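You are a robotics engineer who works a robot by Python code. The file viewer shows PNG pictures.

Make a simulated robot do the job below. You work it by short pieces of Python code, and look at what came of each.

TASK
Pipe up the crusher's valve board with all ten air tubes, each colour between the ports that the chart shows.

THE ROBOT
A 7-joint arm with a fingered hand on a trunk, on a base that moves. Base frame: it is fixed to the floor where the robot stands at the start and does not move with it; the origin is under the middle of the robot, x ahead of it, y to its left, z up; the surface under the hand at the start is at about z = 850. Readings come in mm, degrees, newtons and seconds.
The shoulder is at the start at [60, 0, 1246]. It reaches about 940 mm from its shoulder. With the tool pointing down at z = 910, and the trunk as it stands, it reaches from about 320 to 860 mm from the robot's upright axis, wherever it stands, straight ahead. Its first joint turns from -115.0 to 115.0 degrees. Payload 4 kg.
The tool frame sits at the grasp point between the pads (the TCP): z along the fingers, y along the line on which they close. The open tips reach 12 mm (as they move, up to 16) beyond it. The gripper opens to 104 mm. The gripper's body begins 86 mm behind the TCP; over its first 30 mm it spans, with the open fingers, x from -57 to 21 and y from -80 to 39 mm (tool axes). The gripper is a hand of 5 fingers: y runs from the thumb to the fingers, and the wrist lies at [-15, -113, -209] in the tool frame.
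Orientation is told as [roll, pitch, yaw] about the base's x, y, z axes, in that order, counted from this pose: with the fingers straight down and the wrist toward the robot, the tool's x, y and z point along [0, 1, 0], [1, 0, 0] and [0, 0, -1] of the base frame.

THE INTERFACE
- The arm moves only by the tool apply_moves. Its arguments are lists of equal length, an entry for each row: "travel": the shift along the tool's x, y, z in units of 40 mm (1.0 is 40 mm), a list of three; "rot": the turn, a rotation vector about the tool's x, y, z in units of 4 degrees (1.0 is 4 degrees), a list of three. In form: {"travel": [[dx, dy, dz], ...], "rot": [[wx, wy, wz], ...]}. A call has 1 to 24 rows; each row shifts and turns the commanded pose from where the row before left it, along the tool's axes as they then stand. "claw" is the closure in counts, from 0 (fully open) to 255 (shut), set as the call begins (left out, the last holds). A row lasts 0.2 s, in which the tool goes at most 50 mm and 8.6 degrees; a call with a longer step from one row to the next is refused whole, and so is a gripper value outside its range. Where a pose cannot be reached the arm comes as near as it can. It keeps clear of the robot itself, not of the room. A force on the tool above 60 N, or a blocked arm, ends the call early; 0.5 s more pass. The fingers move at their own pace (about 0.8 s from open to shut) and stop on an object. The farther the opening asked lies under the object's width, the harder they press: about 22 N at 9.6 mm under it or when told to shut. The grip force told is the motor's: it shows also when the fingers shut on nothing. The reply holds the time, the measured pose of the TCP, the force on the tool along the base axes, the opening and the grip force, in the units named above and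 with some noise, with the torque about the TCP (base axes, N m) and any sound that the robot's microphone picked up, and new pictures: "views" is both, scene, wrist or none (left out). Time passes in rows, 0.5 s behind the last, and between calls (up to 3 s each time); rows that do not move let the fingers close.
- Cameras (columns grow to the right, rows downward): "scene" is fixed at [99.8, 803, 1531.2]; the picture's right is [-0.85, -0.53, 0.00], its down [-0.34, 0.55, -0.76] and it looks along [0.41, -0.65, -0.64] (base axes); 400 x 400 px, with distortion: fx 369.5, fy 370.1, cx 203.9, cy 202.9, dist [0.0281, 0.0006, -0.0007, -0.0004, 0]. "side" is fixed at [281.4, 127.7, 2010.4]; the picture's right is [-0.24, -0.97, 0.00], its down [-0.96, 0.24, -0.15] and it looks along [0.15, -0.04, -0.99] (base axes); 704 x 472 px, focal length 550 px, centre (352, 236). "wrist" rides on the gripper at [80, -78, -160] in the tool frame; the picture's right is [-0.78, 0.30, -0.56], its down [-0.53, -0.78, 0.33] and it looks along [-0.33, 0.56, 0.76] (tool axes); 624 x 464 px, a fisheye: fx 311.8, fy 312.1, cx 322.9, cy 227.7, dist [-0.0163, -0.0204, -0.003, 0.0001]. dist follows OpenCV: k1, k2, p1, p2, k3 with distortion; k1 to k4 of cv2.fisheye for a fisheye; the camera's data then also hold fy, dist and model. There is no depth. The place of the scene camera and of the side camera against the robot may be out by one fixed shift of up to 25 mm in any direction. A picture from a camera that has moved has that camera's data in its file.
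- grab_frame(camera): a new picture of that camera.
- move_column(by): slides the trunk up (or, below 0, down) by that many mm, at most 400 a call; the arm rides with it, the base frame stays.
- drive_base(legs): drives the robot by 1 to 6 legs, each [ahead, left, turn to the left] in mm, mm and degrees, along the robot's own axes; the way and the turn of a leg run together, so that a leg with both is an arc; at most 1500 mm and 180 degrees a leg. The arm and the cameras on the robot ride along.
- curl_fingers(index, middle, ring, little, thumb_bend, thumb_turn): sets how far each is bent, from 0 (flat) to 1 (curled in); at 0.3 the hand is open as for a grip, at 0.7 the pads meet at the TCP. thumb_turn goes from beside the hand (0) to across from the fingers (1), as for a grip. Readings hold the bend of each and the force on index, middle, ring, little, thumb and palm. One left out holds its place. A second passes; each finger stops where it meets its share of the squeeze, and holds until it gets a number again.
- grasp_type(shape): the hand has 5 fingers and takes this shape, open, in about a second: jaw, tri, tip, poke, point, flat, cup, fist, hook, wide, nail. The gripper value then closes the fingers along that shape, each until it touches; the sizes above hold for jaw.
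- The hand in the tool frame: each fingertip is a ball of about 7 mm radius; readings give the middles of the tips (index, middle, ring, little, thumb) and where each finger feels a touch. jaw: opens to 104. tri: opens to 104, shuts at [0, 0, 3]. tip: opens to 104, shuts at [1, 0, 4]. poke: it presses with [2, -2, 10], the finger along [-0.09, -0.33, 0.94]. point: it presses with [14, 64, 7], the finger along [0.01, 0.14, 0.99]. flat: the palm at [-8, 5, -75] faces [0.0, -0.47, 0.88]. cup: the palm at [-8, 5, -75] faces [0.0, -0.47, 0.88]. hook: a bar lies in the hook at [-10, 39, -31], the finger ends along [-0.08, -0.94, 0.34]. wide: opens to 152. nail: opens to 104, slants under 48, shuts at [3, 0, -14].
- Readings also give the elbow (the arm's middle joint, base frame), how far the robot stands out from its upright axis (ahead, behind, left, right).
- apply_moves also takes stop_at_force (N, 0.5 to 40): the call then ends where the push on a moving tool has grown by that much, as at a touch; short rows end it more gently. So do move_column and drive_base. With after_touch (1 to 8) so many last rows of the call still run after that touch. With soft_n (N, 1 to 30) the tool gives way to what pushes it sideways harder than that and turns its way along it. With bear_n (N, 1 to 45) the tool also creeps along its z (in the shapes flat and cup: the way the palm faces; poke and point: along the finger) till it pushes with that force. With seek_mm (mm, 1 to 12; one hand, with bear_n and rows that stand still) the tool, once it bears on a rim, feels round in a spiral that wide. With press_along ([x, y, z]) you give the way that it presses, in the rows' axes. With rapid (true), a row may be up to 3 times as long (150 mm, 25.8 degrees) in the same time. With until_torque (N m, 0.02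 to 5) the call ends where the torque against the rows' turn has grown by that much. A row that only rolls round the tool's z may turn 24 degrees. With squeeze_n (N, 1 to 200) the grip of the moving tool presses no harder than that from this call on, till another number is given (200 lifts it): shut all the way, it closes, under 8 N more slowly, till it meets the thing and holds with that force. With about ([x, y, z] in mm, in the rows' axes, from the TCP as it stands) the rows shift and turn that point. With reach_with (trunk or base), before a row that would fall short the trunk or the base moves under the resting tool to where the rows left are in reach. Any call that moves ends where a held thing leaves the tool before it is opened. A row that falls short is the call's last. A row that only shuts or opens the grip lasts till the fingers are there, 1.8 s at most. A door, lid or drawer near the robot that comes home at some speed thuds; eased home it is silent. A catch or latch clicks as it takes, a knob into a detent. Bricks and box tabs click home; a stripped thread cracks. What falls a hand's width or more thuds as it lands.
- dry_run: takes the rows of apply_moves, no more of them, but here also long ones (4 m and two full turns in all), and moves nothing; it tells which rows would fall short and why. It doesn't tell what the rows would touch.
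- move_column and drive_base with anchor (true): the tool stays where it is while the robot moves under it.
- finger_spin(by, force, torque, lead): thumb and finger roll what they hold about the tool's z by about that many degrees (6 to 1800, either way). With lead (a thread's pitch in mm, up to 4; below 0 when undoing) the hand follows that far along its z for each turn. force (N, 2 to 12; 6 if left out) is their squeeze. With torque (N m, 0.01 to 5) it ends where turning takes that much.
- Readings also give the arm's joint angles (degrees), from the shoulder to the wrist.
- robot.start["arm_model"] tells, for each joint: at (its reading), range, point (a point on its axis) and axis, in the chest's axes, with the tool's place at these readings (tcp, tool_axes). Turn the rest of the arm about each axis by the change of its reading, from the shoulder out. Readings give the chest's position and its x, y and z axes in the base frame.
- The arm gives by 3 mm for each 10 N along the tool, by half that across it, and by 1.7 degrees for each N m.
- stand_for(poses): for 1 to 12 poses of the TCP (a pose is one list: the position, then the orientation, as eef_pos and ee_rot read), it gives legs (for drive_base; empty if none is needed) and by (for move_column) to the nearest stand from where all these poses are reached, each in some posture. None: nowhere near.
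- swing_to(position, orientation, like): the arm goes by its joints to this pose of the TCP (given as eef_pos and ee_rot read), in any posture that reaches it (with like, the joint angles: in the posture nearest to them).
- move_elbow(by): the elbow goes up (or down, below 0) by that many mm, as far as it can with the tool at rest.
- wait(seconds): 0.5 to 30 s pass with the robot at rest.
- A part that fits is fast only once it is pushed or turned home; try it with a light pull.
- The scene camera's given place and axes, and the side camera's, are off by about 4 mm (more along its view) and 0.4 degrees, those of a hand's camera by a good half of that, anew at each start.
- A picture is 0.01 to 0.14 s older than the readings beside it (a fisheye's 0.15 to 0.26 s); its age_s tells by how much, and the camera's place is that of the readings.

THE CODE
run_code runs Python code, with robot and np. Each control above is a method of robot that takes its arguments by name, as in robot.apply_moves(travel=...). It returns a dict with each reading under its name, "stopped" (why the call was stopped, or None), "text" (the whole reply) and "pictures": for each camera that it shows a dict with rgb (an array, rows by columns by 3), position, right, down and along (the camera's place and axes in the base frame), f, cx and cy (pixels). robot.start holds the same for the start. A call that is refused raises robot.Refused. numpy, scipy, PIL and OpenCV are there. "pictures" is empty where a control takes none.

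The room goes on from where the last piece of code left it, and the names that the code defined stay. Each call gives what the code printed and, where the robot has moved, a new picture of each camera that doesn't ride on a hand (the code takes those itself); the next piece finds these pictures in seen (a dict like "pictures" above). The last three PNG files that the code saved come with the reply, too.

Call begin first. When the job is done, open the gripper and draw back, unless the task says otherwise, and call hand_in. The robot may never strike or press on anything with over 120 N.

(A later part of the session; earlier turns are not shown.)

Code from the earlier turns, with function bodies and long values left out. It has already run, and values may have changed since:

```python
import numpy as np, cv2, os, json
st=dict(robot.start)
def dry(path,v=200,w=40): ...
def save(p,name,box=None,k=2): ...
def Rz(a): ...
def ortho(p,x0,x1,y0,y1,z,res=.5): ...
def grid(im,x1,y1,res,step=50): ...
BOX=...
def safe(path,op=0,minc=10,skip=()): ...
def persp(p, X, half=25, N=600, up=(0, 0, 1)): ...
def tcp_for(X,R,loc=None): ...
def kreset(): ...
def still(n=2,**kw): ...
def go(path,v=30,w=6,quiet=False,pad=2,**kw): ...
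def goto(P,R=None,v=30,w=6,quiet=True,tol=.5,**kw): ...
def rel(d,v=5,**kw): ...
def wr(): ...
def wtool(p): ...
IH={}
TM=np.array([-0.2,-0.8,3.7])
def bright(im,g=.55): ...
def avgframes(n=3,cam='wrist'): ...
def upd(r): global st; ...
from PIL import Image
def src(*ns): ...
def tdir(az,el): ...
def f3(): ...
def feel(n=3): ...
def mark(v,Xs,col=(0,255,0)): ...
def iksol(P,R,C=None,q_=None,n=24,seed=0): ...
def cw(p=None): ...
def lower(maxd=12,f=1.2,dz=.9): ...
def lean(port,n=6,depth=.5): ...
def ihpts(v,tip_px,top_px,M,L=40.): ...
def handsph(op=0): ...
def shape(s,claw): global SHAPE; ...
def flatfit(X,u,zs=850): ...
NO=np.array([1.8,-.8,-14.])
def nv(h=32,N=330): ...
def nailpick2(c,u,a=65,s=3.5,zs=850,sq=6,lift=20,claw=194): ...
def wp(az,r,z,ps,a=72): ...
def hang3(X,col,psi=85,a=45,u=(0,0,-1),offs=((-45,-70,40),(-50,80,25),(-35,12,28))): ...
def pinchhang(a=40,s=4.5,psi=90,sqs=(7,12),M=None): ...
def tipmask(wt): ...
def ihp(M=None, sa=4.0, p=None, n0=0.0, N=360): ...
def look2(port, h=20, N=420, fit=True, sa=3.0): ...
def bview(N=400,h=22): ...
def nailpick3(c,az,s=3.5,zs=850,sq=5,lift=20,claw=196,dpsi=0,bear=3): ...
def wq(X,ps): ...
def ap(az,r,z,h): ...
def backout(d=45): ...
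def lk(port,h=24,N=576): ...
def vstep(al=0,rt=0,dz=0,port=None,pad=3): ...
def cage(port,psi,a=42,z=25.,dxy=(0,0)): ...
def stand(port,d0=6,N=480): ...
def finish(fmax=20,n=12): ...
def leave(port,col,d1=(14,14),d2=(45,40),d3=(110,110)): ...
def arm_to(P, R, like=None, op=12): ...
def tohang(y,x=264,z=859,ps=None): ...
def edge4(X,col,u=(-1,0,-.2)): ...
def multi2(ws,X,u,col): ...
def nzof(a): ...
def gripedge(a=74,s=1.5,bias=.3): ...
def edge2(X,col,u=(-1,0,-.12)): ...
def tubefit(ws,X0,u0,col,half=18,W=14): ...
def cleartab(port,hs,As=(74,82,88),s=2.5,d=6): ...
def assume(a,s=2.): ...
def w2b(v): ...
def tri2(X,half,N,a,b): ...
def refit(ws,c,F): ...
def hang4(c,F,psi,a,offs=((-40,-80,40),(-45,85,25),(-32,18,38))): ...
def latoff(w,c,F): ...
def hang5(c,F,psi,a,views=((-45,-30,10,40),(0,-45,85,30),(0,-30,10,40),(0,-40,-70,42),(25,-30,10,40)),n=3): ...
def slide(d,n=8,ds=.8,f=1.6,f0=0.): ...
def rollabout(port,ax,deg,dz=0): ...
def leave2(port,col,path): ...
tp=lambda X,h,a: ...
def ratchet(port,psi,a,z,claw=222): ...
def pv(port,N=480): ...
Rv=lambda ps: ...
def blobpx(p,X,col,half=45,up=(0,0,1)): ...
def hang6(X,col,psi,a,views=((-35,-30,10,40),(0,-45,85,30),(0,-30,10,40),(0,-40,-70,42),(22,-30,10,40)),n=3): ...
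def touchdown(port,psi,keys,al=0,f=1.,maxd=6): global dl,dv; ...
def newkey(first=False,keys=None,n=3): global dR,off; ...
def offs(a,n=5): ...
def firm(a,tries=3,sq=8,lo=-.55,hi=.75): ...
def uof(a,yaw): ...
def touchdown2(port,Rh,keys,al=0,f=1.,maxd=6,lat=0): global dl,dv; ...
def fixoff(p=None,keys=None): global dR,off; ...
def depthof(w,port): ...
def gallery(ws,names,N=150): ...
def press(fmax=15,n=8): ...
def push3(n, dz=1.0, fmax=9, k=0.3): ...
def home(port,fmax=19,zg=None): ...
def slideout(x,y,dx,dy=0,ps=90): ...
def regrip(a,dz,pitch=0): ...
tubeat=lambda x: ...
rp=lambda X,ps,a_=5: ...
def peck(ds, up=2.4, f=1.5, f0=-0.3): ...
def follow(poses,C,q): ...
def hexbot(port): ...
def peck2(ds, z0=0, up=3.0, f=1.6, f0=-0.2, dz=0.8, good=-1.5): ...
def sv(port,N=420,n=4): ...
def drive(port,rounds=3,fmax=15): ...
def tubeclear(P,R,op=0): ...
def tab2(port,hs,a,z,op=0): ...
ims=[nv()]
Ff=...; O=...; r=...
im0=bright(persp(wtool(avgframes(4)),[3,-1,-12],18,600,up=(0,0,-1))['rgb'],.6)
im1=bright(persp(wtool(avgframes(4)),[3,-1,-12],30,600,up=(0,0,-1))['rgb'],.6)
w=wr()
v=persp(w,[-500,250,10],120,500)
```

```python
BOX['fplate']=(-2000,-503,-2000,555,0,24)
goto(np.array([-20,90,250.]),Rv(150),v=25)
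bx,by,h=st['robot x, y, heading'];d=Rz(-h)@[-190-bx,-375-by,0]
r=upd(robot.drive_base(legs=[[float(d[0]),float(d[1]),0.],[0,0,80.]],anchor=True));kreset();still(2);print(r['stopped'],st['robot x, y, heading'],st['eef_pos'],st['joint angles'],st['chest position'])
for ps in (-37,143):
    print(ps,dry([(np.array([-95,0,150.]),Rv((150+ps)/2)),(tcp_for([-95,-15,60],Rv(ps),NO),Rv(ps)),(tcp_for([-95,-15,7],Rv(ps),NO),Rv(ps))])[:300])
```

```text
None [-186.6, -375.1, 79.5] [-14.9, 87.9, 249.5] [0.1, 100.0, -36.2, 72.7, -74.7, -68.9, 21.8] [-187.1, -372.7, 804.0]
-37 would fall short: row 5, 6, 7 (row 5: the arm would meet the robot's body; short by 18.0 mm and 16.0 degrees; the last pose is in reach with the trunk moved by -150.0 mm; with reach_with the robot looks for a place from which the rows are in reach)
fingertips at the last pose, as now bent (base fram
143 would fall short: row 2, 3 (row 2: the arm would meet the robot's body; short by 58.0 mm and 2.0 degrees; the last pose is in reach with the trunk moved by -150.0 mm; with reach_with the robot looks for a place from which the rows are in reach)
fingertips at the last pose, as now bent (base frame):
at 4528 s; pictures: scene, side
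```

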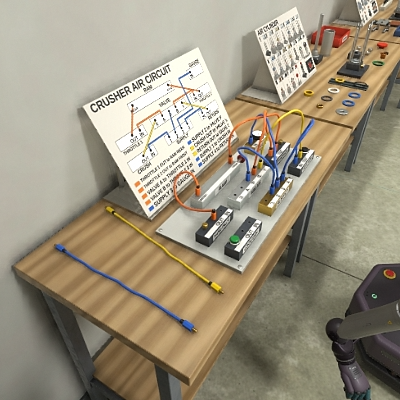

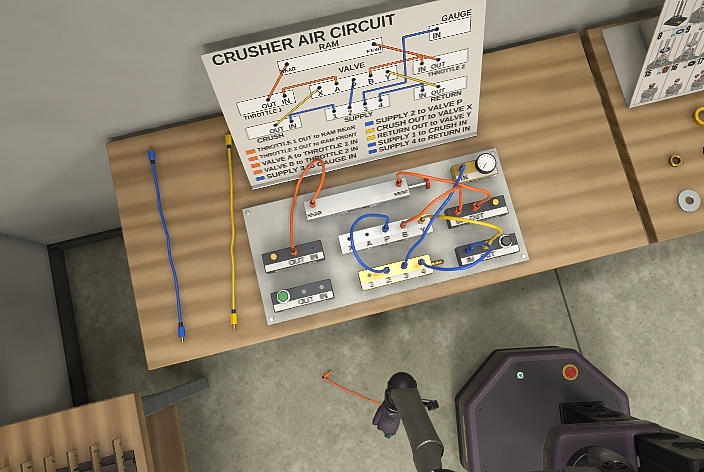

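```python
r=upd(robot.move_column(by=-320,anchor=True));kreset();still(1);print(st['chest position'],st['joint angles'])
nn=lambda X,ps:(tcp_for(X,Rv(ps),NO),Rv(ps))
print(dry([nn([-95,0,150],145),nn([-95,-15,7],143),nn([-250,-10,30],110),nn([-450,-40,50],95),nn([-660,-90,45],95),nn([-660,-90,32],95)])[:330])
print(dry([nn([-95,0,150],60),nn([-95,0,100],-37),nn([-95,-15,7],-37),nn([-250,-10,30],-70),nn([-450,-40,50],-85),nn([-660,-90,45],-85),nn([-660,-90,32],-85)])[:330])
```

```text
[-187.7, -372.9, 728.5] [-3.6, 89.9, -39.7, 83.9, -77.2, -73.5, 21.8]
would fall short: row 2, 3, 4, 5, 6, 7, 8 (row 2: the arm would meet the robot's body; short by 36.0 mm and 0.0 degrees; the last pose is in reach with the trunk moved by -100.0 mm; with reach_with the robot looks for a place from which the rows are in reach)
fingertips at the last pose, as now bent (base frame): [[-661.0, -70.0
would fall short: row 7, 8, 9, 10, 11, 12, 13 (row 7: the arm would meet the robot's body; short by 43.0 mm and 0.0 degrees; the last pose is in reach with the trunk moved by -300.0 mm; with reach_with the robot looks for a place from which the rows are in reach)
fingertips at the last pose, as now bent (base frame): [[-658.0, -
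at 4532 s; pictures: scene, side
```

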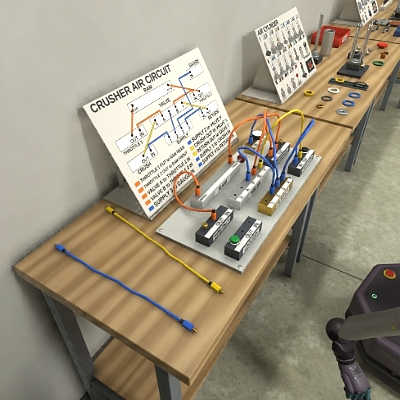

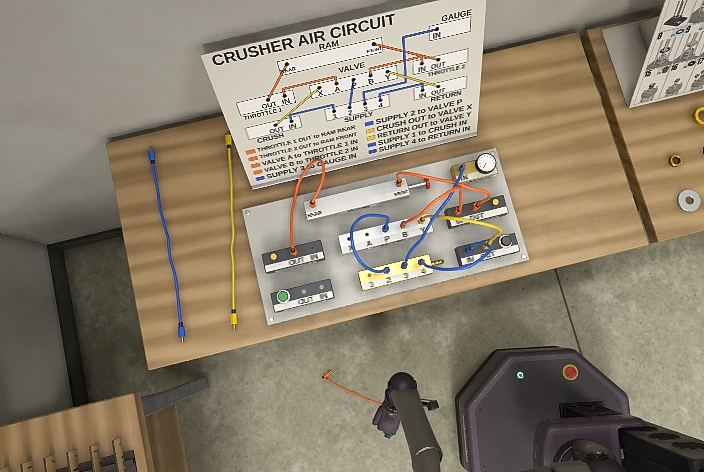

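```python
print(r['stopped'],r['text'][-400:])
goto(np.array([-60,130,330.]),Rv(140),v=25)
r=upd(robot.move_column(by=-200));kreset();still(1);print(r['stopped'],st['chest position'],st['joint angles'],st['eef_pos'])
r=upd(robot.move_column(by=-50,anchor=True));kreset();still(1);print(r['stopped'],st['chest position'],st['joint angles'],st['eef_pos'])
print(dry([nn([-95,0,120],145),nn([-95,-15,7],143),nn([-250,20,30],110),nn([-450,-20,50],95),nn([-660,-70,45],95),nn([-660,-70,32],95)])[:330])
print(dry([nn([-70,100,120],60),nn([-95,0,100],-37),nn([-95,-15,7],-37),nn([-250,-10,30],-70),nn([-450,-40,50],-85),nn([-660,-90,45],-85),nn([-660,-90,32],-85)])[:330])
```

```text
None 
joint angles: [-3.6, 89.9, -39.7, 83.9, -77.2, -73.5, 21.8]
elbow: [-134.2, 34.5, 728.6]
out of reach, approached as far as the arm can: row 1
trunk travel left (down, up): [-308.0, 682.0]
robot x, y, heading: [-186.6, -375.1, 79.5]
stands out: [553.0, 276.0, 276.0, 276.0]
chest position: [-187.7, -372.9, 728.5]
chest axes: [[0.1837, 0.983, -0.0019], [-0.983, 0.1837, -0.0003], [0.0, 0.0019, 1.0]]
None [-187.6, -373.6, 528.9] [-12.4, 77.3, -40.2, 93.8, -75.2, -69.1, 32.9] [-59.2, 130.7, 130.7]
None [-187.2, -373.7, 477.3] [-14.4, 70.7, -43.6, 97.7, -79.4, -71.0, 35.8] [-59.2, 130.4, 130.6]
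would fall short: row 3, 4, 5, 6, 7, 8 (row 3: the arm would meet the robot's body; short by 97.0 mm and 20.0 degrees; another posture of the arm reaches the last pose; with reach_with the robot looks for a place from which the rows are in reach)
fingertips at the last pose, as now bent (base frame): [[-662.0, -50.0, 30.0], [-65
every row is in reach
fingertips at the last pose, as now bent (base frame): [[-658.0, -109.0, 30.0], [-670.0, -87.0, 63.0], [-688.0, -86.0, 71.0], [-699.0, -86.0, 78.0], [-662.0, -70.0, 31.0]]
at 4540 s; pictures: scene, side
```

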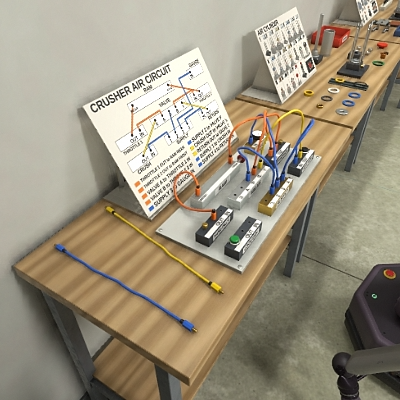

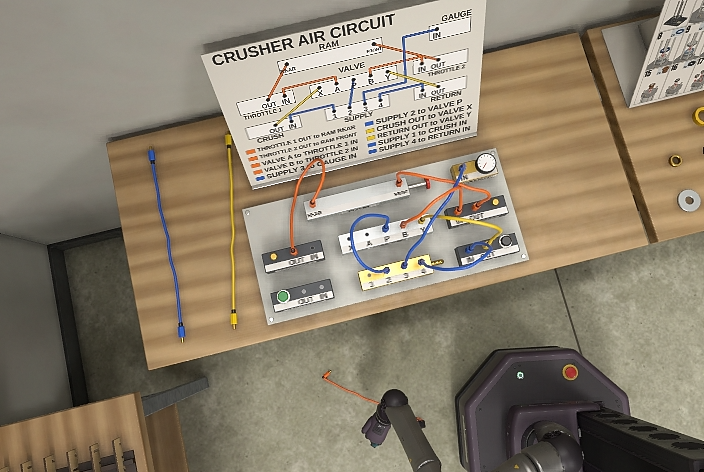

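```python
path=[nn([-70,100,120],60),nn([-95,0,100],-37),nn([-95,-15,65],-37)]
if safe(path,op=10,minc=10): go(path,v=30,w=8,quiet=True);still(2)
w=wr();Image.fromarray(bright(grid(ortho(w,-170,-10,-90,70,6,.4),-10,70,.4),.8)).save('a.png');print(st['joint angles'])
c,F,im=flatfit([-94,-14],tdir(233,0),zs=0);Image.fromarray(im).save('b.png')
```

```text
[-53.3, 83.6, -42.8, 107.3, 42.0, 38.4, 106.1]
flat [-93.3 -11.8   5.8] az -125.9 e 0.29
at 4546 s; pictures: scene, side, a.png, b.png
```

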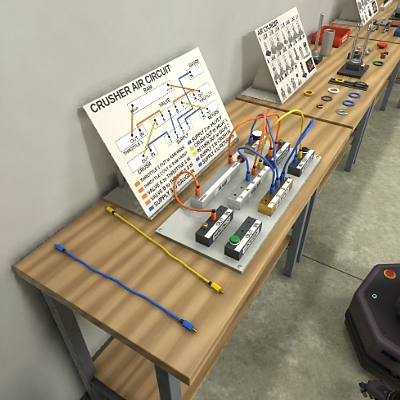

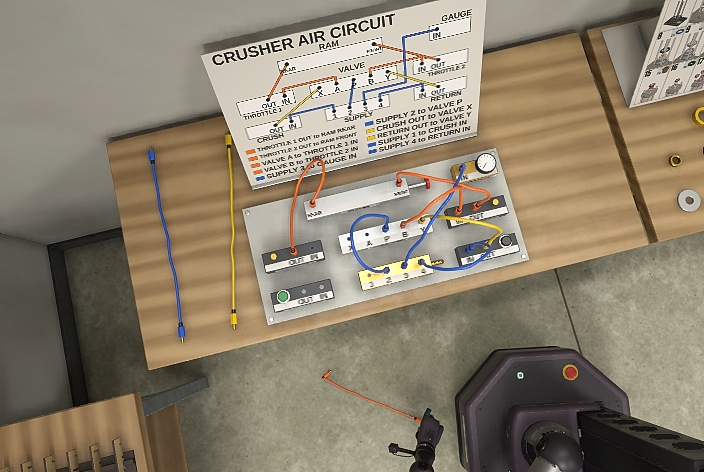

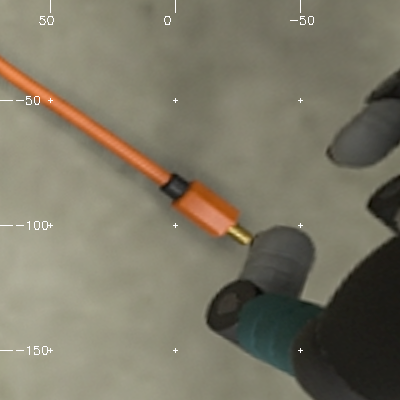

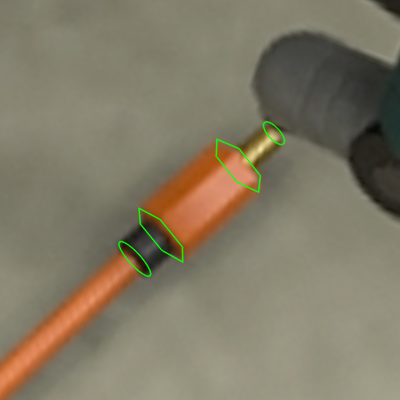

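```python
ims=nailpick3(c,234.1,s=1.5,zs=0,sq=4,lift=16,dpsi=-180,bear=5)
if ims and st['finger forces'][4]>1:
    path=[nn([-170,-15,24],-58),nn([-280,-15,26],-75),nn([-440,-45,44],-85),nn([-660,-95,44],-82)]
    if dry(path).startswith('every'):
        go(path,v=32,w=7,quiet=True);O,Ff=feel(1);print(O[[0,2]].round(1).tolist(),Ff);ims.append(nv())
Image.fromarray(np.hstack(ims)).save('a.png');w=wr();save(bright(w['rgb'],.8),'b.png',k=1.4)
```

```text
[(145.3, 'index', 'chart'), (163.8, 'mid', 'chart'), (179.9, 'curl', 'chart'), (186.1, 'thumb', 'chart'), (187.5, 'palm', 'chart')]
tips z 7.6 [0.3, 0.0, 0.0, 0.0, 0.0, 0.0]
bend [0.74, 0.98, 0.5] ff [6.2, 0.0, 2.5] tips [[3.7, 11.9, -15.0], [-7.8, -3.5, -54.9], [3.1, -13.2, -16.6]] ['touch: [[5.8, 11.6, -10.5], -, -, -, [3.4, -7.7, -14.3]]'] F [0.9, -2.0, 4.4]
z 7.7
feel [[-0.5, -6.1, 0.7], [0.5, 5.5, 1.1]] [2.2 0.  2.1]
at 4557 s; pictures: scene, side, a.png, b.png
```

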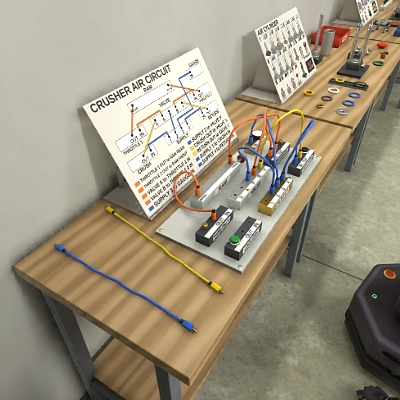

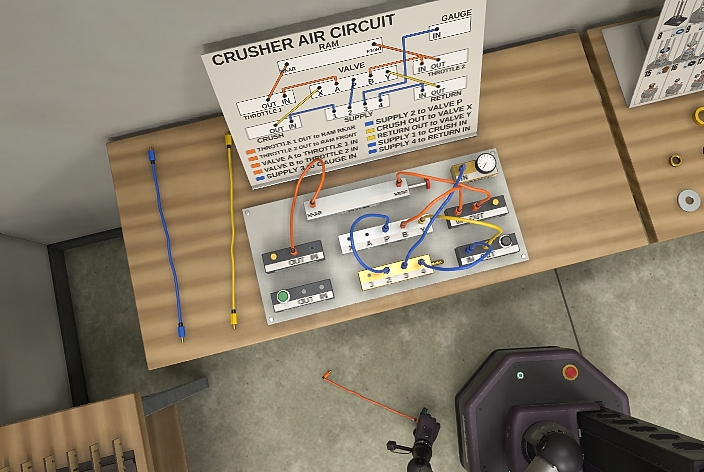

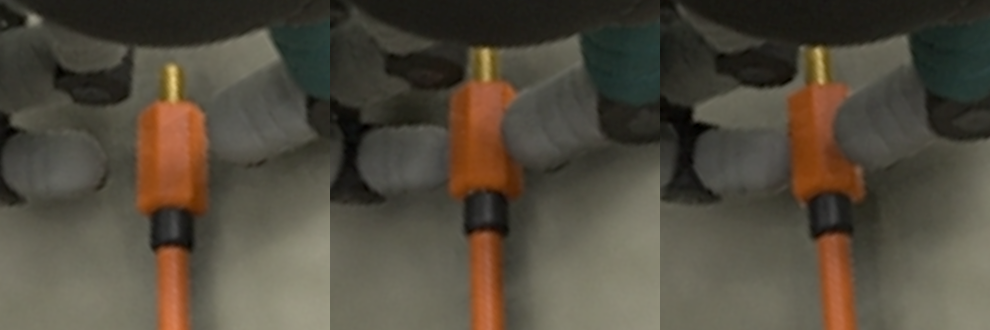

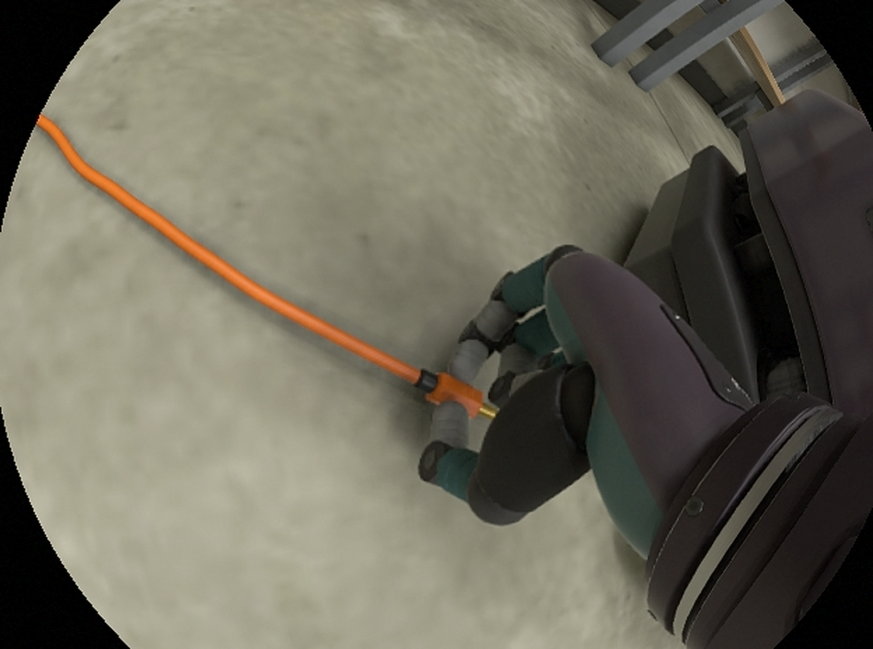

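```python
cands=[[nn([-170,-15,24],-58),nn([-280,-15,26],-75),nn([-440,-45,44],-85),nn([-660,-95,44],-82)],
[nn([-170,15,24],-55),nn([-280,20,26],-70),nn([-440,-30,44],-85),nn([-650,-95,44],-85)],
[nn([-250,-10,30],-70),nn([-450,-40,50],-85),nn([-660,-90,45],-85)]]
for pth in cands:
    d=dry(pth);print(d[:260])
    if d.startswith('every'):
        go(pth,v=32,w=7,quiet=True);O,Ff=feel(1);print(O[[0,2]].round(1).tolist(),Ff);break
w=wr();save(bright(w['rgb'],.8),'b.png',k=1.4)
```

```text
would fall short: row 4, 5 (row 4: joint 7 at its end (1 is at the shoulder); short by 81.0 mm and 1.0 degrees; another posture of the arm reaches the last pose; with reach_with the robot looks for a place from which the rows are in reach)
fingertips at the la
would fall short: row 4, 5 (row 4: joint 7 at its end (1 is at the shoulder); short by 84.0 mm and 0.0 degrees; another posture of the arm reaches the last pose; with reach_with the robot looks for a place from which the rows are in reach)
fingertips at the la
would fall short: row 4, 5 (row 4: joint 7 at its end (1 is at the shoulder); short by 91.0 mm and 0.0 degrees; another posture of the arm reaches the last pose; with reach_with the robot looks for a place from which the rows are in reach)
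fingertips at the la
at 4557 s; pictures: scene, side, b.png
```

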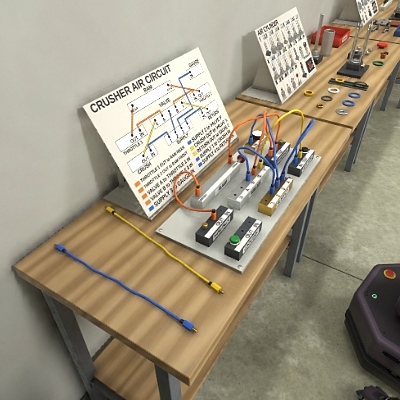

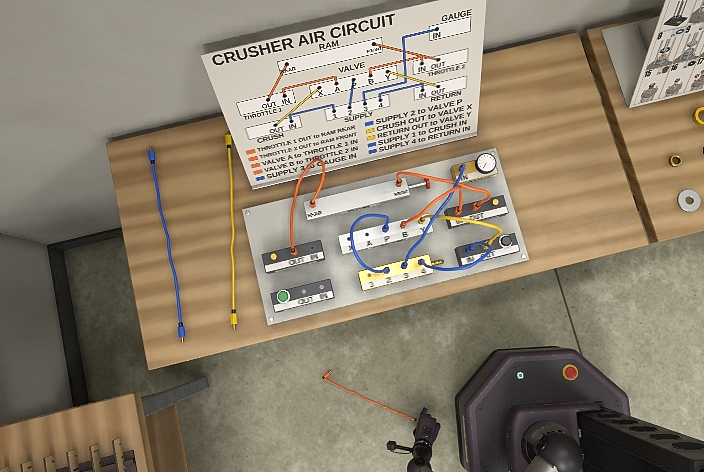

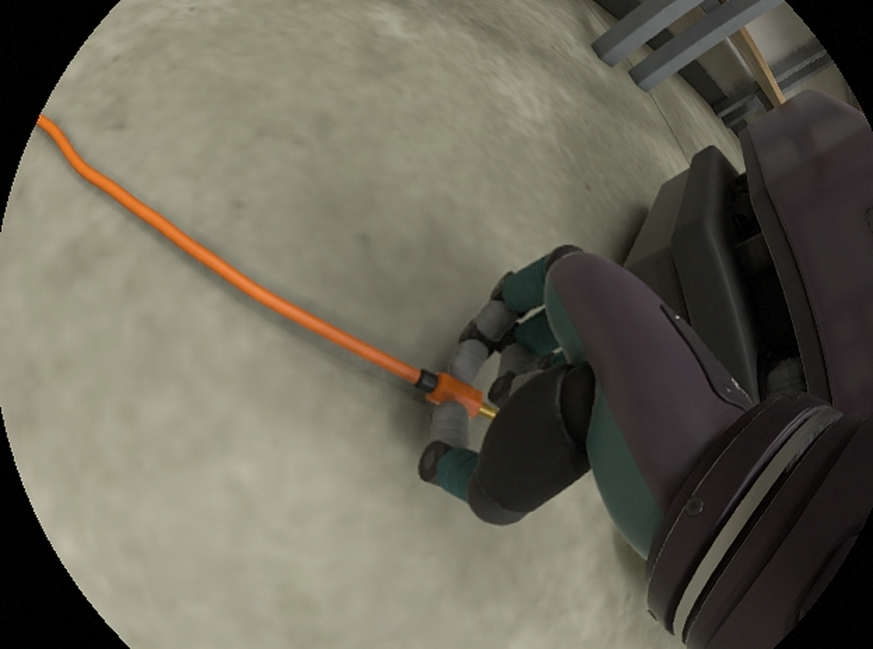

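```python
for pe,ye in ((-65,-70),(-55,-70),(-45,-70),(-35,-70)):
    pth=[nn([-170,-10,24],-45),nn([-280,-10,26],min(-45,pe)),nn([-440,-35,44],pe),nn([-655,ye-20,44],pe)]
    d=dry(pth);print(pe,d[:160])
    if d.startswith('every'):
        go(pth,v=32,w=7,quiet=True);O,Ff=feel(1);print(O[[0,2]].round(1).tolist(),Ff,st['joint angles']);break
w=wr();save(bright(w['rgb'],.8),'b.png',k=1.4)
```

```text
-65 would fall short: row 4, 5 (row 4: joint 7 at its end (1 is at the shoulder); short by 7.0 mm and 0.0 degrees; another posture of the arm reaches the last pose;
-55 would fall short: row 5 (row 5: the arm would meet the robot's body; short by 82.0 mm and 0.0 degrees; another posture of the arm reaches the last pose; with re
-45 would fall short: row 5 (row 5: joint 7 at its end (1 is at the shoulder); short by 46.0 mm and 0.0 degrees; another posture of the arm reaches the last pose; w
-35 would fall short: row 5 (row 5: the arm would meet the robot's body; short by 16.0 mm and 0.0 degrees; another posture of the arm reaches the last pose; with re
at 4557 s; pictures: scene, side, b.png
```

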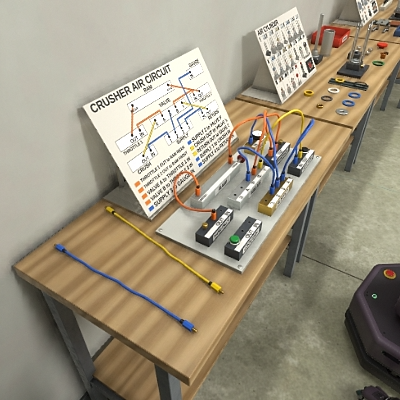

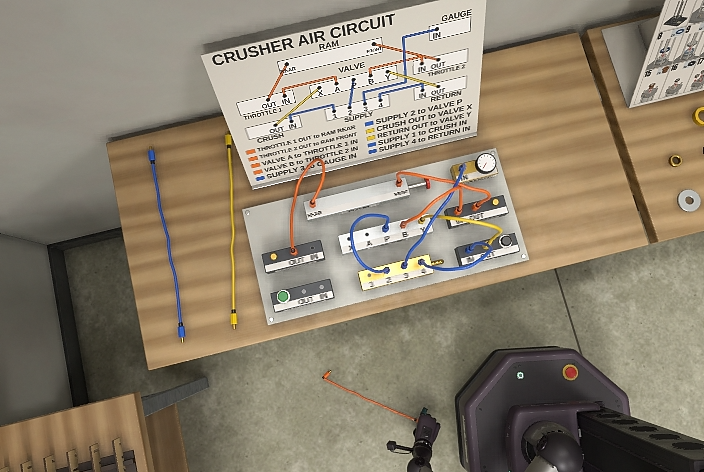

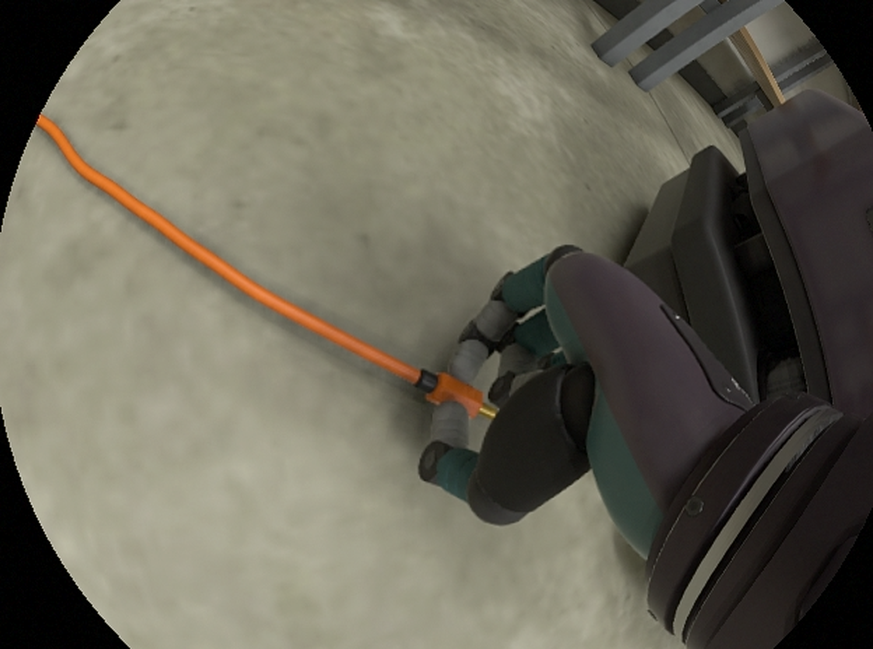

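```python
for pe,xe,ye in ((-65,-640,-85),(-62,-640,-60),(-60,-630,-20),(-65,-620,-80),(-50,-620,-20)):
    pth=[nn([-170,-10,24],-45),nn([-280,-10,26],min(-45,pe)),nn([-440,-35 if ye<-40 else 0,44],pe),nn([xe,ye,44],pe)]
    d=dry(pth);print(pe,d[:160])
    if d.startswith('every'):
        go(pth,v=28,w=7,quiet=True);O,Ff=feel(1);print(O[[0,2]].round(1).tolist(),Ff,st['joint angles'],st['eef_pos']);break
w=wr();save(bright(w['rgb'],.8),'b.png',k=1.4)
```

```text
-65 would fall short: row 5 (row 5: joint 7 at its end (1 is at the shoulder); short by 102.0 mm and 0.0 degrees; another posture of the arm reaches the last pose; 
-62 would fall short: row 5 (row 5: joint 7 at its end (1 is at the shoulder); short by 88.0 mm and 1.0 degrees; another posture of the arm reaches the last pose; w
-60 would fall short: row 4 (row 4: joint 7 at its end (1 is at the shoulder); short by 83.0 mm and 0.0 degrees; another posture of the arm reaches the last pose; w
-65 would fall short: row 4 (row 4: joint 7 at its end (1 is at the shoulder); short by 79.0 mm and 1.0 degrees; another posture of the arm reaches the last pose; w
-50 would fall short: row 4 (row 4: joint 7 at its end (1 is at the shoulder); short by 40.0 mm and 0.0 degrees; another posture of the arm reaches the last pose; w
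at 4557 s; pictures: scene, side, b.png
```

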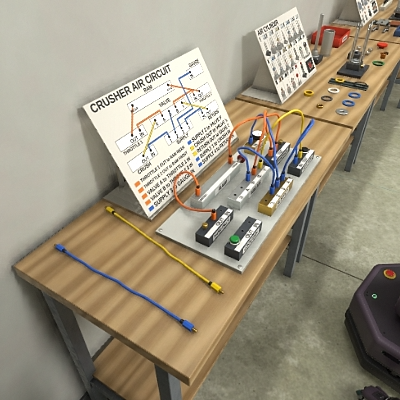

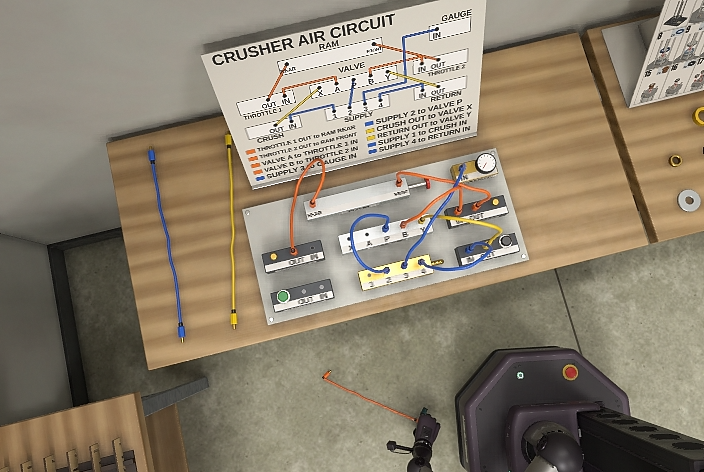

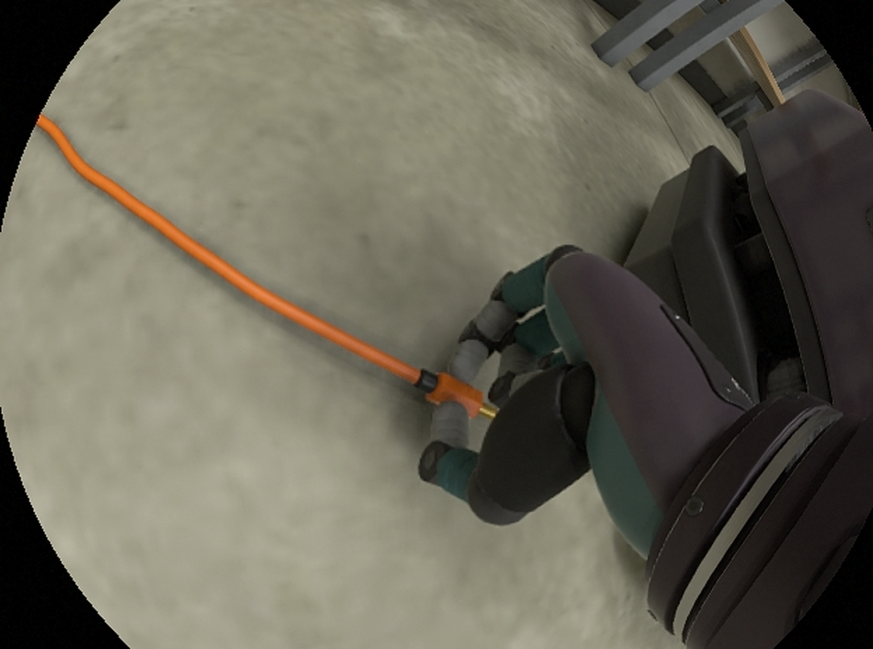

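```python
print(st['elbow'],st['joint angles'],st['chest position'])
C=st['chest position']
pth=[nn([-170,-10,24],-45),nn([-280,-10,26],-60),nn([-440,-35,44],-65),nn([-650,-90,44],-65)]
r=upd(robot.move_elbow(by=120));kreset();print(st['elbow'],st['joint angles'],st['finger forces'])
d=dry(pth);print(d[:200])
if d.startswith('every'):
    go(pth,v=28,w=7,quiet=True);O,Ff=feel(1);print(O[[0,2]].round(1).tolist(),Ff,st['joint angles'],st['eef_pos'])
w=wr();save(bright(w['rgb'],.8),'b.png',k=1.4)
```

```text
[-403.4, -52.5, 478.8] [-51.5, 89.5, -39.9, 101.8, 42.9, 36.5, 108.0] [-188.1, -372.8, 478.3]
[-384.2, -30.4, 503.7] [-46.4, 90.2, -34.0, 98.2, 32.9, 32.6, 117.0] [3.0, 0.0, 0.0, 0.0, 2.9, 0.0]
would fall short: row 4, 5 (row 4: joint 7 at its end (1 is at the shoulder); short by 15.0 mm and 0.0 degrees; another posture of the arm reaches the last pose; with reach_with the robot looks for a
at 4559 s; pictures: scene, side, b.png
```

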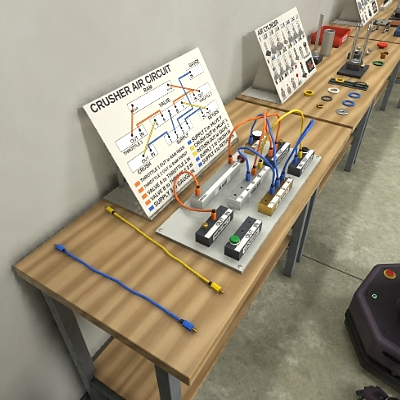

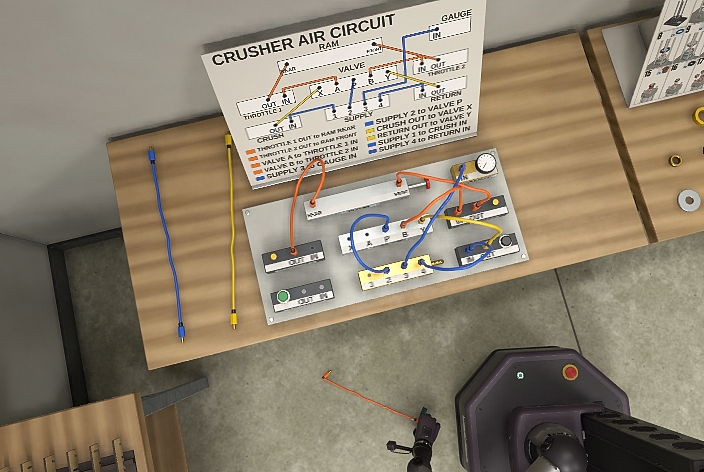

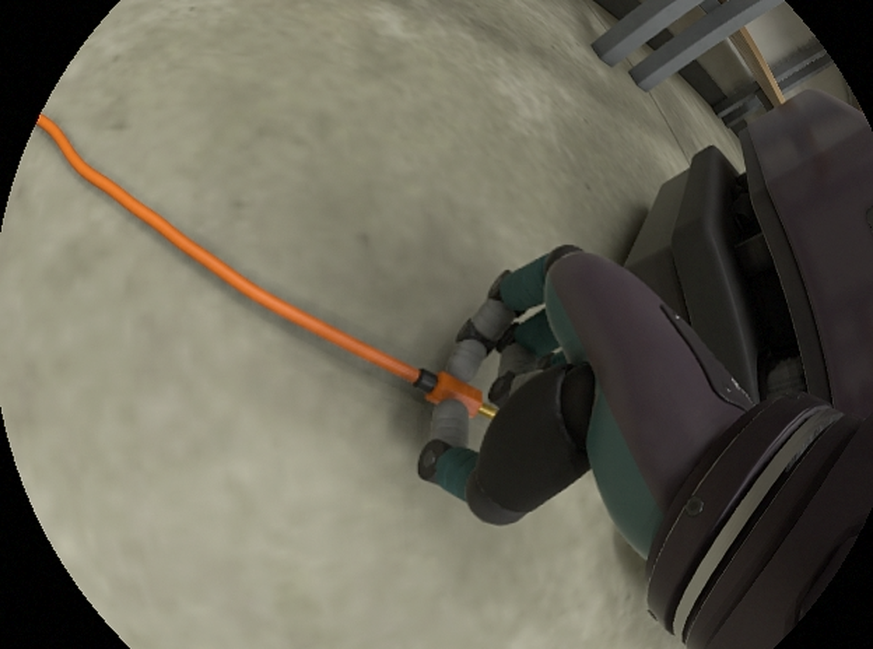

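```python
pth=[nn([-170,-10,24],-45),nn([-280,-5,26],-52),nn([-430,-5,44],-52)]
d=dry(pth);print(d[:160])
if d.startswith('every'):
    go(pth,v=28,w=7,quiet=True);O,Ff=feel(1);print(O[[0,2]].round(1).tolist(),Ff,st['joint angles'],st['elbow'])
    for pe,xe,ye in ((-60,-650,-90),(-50,-650,-90),(-40,-650,-100),(-30,-650,-110),(-20,-640,-110)):
        pth=[nn([xe,ye,44],pe)];d=dry(pth);print(pe,d[:160])
        if d.startswith('every'):
            go(pth,v=28,w=7,quiet=True);O,Ff=feel(1);print(O[[0,2]].round(1).tolist(),Ff,st['joint angles'],st['eef_pos']);break
w=wr();save(bright(w['rgb'],.8),'b.png',k=1.4)
```

```text
every row is in reach
fingertips at the last pose, as now bent (base frame): [[-422.0, -13.0, 43.0], [-440.0, -10.0, 84.0], [-454.0, -19.0, 91.0], [-463.0, -25.
[[-0.7, -6.1, 3.6], [-0.5, 5.4, 3.6]] [2.4 0.  2.3] [-70.5, 86.5, -30.1, 70.3, 37.1, 71.7, 162.1] [-477.5, -140.5, 518.9]
-60 would fall short: row 2 (row 2: joint 7 at its end (1 is at the shoulder); short by 95.0 mm and 4.0 degrees; another posture of the arm reaches the last pose; w
-50 would fall short: row 2 (row 2: joint 7 at its end (1 is at the shoulder); short by 75.0 mm and 0.0 degrees; another posture of the arm reaches the last pose; w
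-40 would fall short: row 2 (row 2: joint 7 at its end (1 is at the shoulder); short by 46.0 mm and 2.0 degrees; another posture of the arm reaches the last pose; w
-30 would fall short: row 2 (row 2: joint 7 at its end (1 is at the shoulder); short by 10.0 mm and 1.0 degrees; another posture of the arm reaches the last pose; w
-20 every row is in reach
fingertips at the last pose, as now bent (base frame): [[-630.0, -111.0, 44.0], [-647.0, -117.0, 85.0], [-654.0, -133.0, 92.0], [-659.0, -
[[1.4, -6.2, 4.9], [-3.5, 4.8, 5.4]] [3.1 0.  3.6] [-88.0, 95.2, -27.2, 36.8, 27.2, 88.9, 170.0] [-640.9, -112.1, 30.2]
at 4565 s; pictures: scene, side, b.png
```

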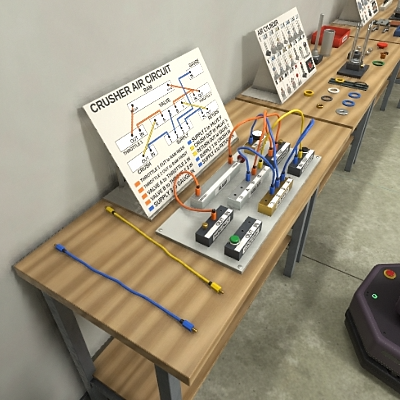

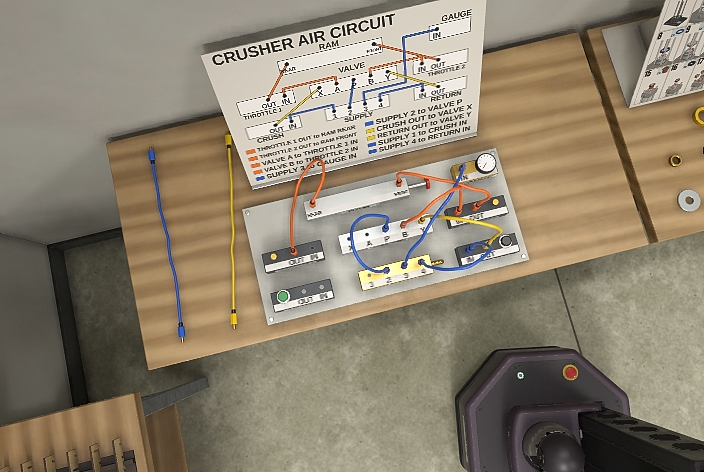

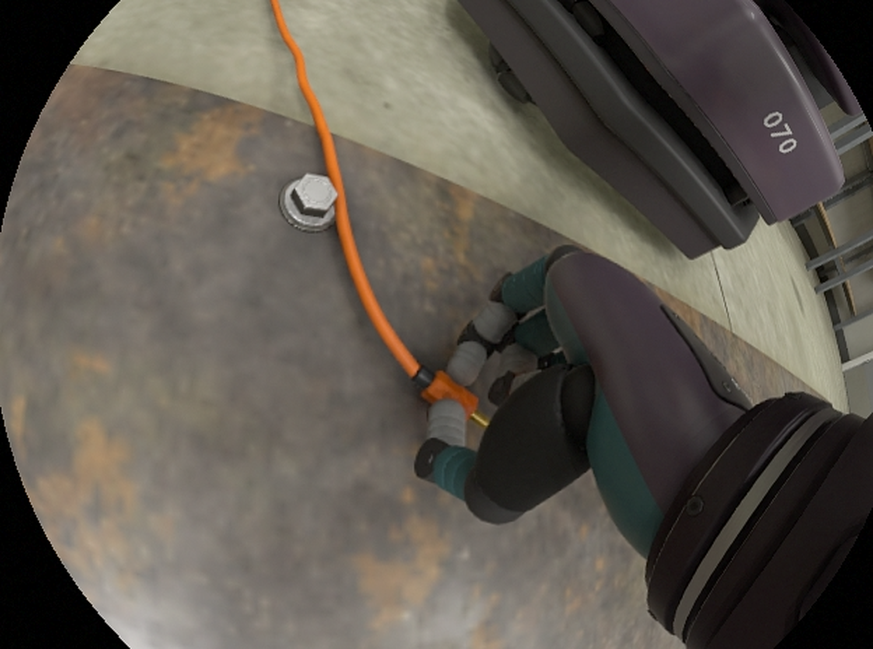

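```python
rel([0,0,-9],v=6,quiet=True,stop_at_force=2);still(4,claw=190,squeeze_n=10);IH['held']=False
pth=[nn([-625,-100,110],-15)]
if dry(pth).startswith('every'): go(pth,v=20,quiet=True)
shape('tri',208);w=wr();save(bright(w['rgb'],.8),'b.png',k=1.4)
Image.fromarray(bright(grid(ortho(w,-720,-280,-200,120,26,.7),-280,120,.7),.8)).save('a.png')
for ps in (-70,110):
    print(ps)
    for s in iksol(tcp_for([-485,-35,12],Rv(ps),TM),Rv(ps),n=14)[:3]: print('   m %.0f'%s[0],np.round(s[1]).tolist(),s[2].round())
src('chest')
```

```text
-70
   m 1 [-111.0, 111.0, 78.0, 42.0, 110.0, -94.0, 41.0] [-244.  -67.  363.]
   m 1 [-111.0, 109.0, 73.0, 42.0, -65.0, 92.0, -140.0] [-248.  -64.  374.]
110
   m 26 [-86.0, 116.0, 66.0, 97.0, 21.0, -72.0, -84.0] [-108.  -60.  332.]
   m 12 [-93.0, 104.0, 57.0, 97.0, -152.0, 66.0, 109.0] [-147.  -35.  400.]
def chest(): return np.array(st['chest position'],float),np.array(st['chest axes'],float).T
at 4575 s; pictures: scene, side, b.png, a.png
```

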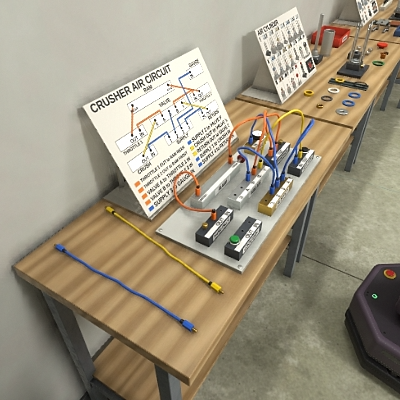

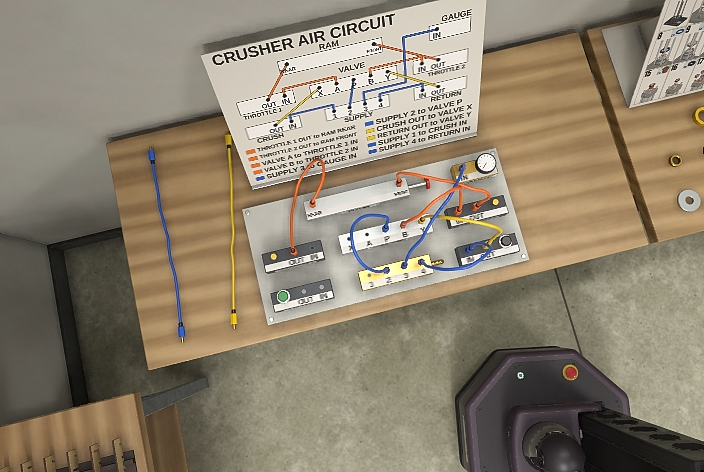

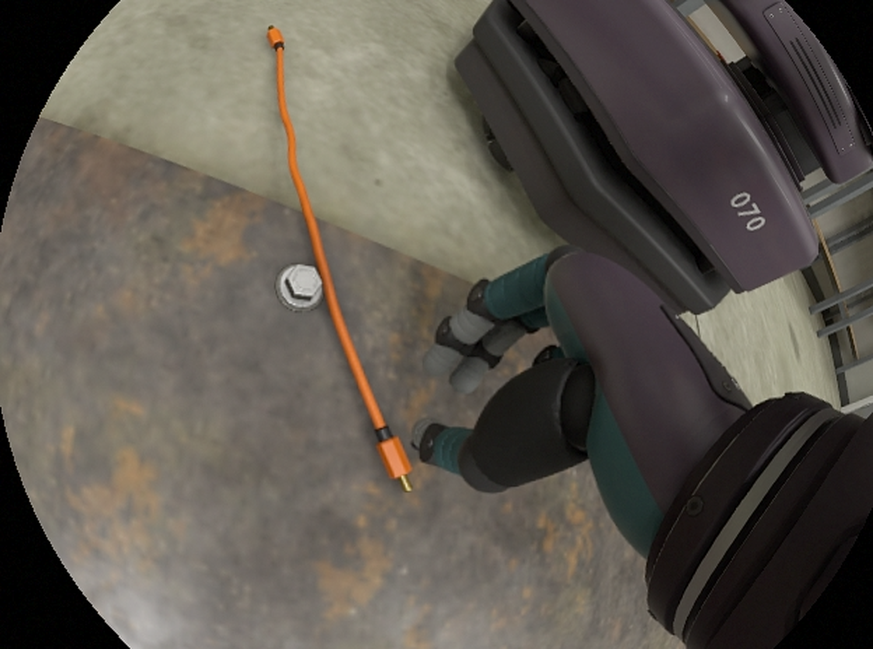

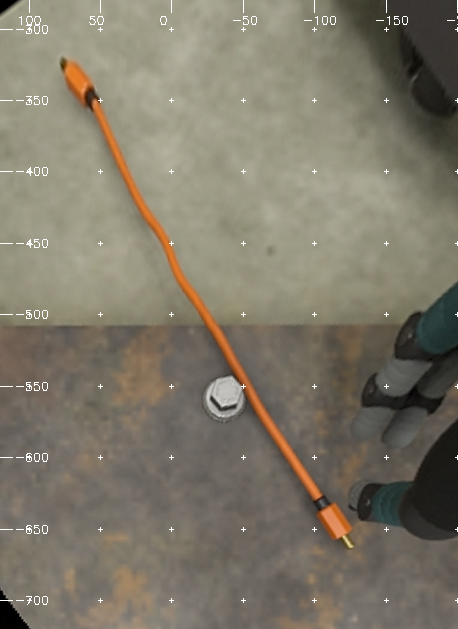

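```python
pth=[rp([-560,-30,160],30,1),rp([-500,30,150],80,1),rp([-470,10,110],112,1)]
d=dry(pth+[rp([-472,-8,60],112,1),rp([-472,-8,11],112,1)]);print(d[:260])
if d.startswith('every'):
    go(pth,v=25,w=8,quiet=True);still(2);wa=wr();go([rp([-474,-8,60],112,1)],v=15,quiet=True);still(2);wb=wr()
    A_,u_=tubefit([w,wa,wb],[-474,-9,22],tdir(28,-8),'o',half=14,W=14);print(st['joint angles'])
    save(bright(wb['rgb'],.8),'b.png',k=1.4)
```

```text
every row is in reach
fingertips at the last pose, as now bent (base frame): [[-488.0, 6.0, 10.0], [-471.0, 13.0, 11.0], [-448.0, -4.0, 70.0], [-437.0, 0.0, 77.0], [-467.0, -22.0, 11.0]]
tube [-474.2   -8.6   21.9] az 28.6 el -7.7 n 27 rms 2.02 dia 6.6
[-102.9, 81.7, -42.9, 114.9, -15.4, -30.4, 82.7]
at 4582 s; pictures: scene, side, b.png
```

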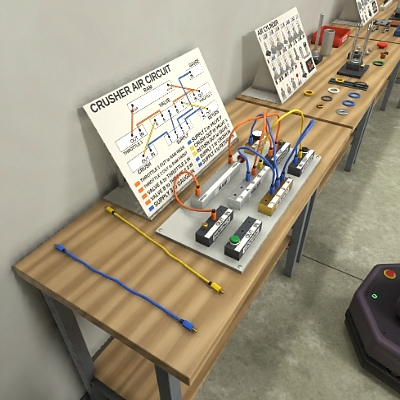

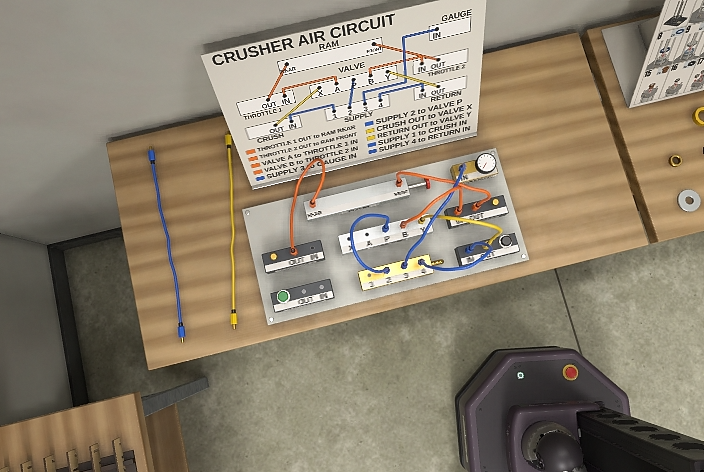

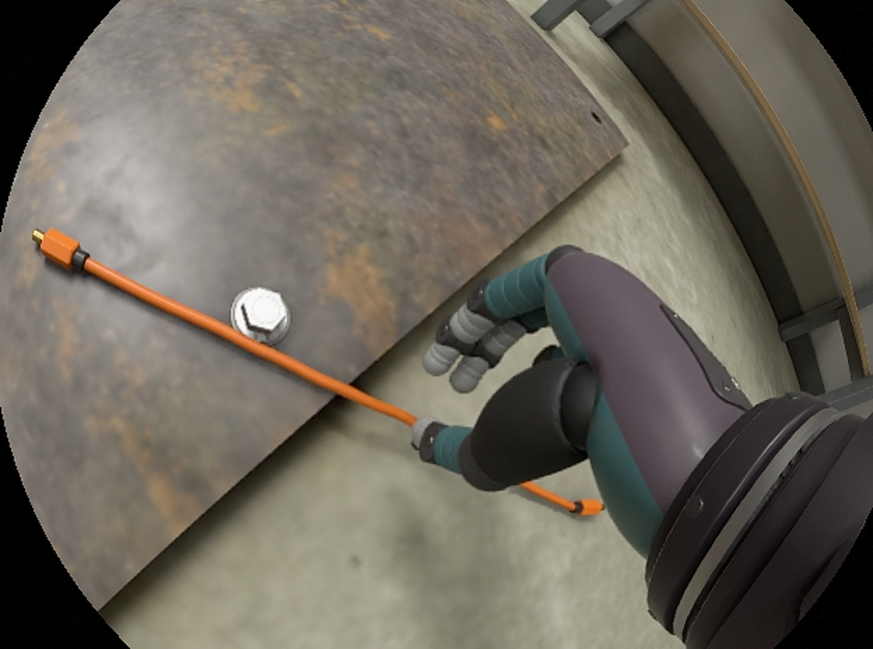

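```python
r=go([rp([-470,-6.5,11],112,1)],v=5,quiet=True,stop_at_force=2.5);still(7,claw=253,squeeze_n=9);f3()
go([rp([-465,0,120],112,1)],v=14,quiet=True);still(2);save(bright(wr()['rgb'],.8),'a.png',k=1.4)
pth=[rp([-440,30,290],112,1)]
if dry(pth).startswith('every'): go(pth,v=14,quiet=True);still(3)
save(bright(wr()['rgb'],.8),'b.png',k=1.4);f3()
```

```text
bend [0.71, 0.71, 0.7] ff [0.0, 0.0, 0.1] tips [[9.7, 2.6, 3.1], [-9.0, 2.8, 4.1], [1.1, -3.4, 2.2]] [] F [-0.8, 0.0, -0.2]
bend [0.71, 0.71, 0.7] ff [0.0, 0.0, 0.0] tips [[8.8, 3.7, 3.0], [-9.0, 2.8, 4.1], [0.8, -1.8, 1.5]] [] F [-0.4, -1.5, 0.0]
at 4594 s; pictures: scene, side, a.png, b.png
```

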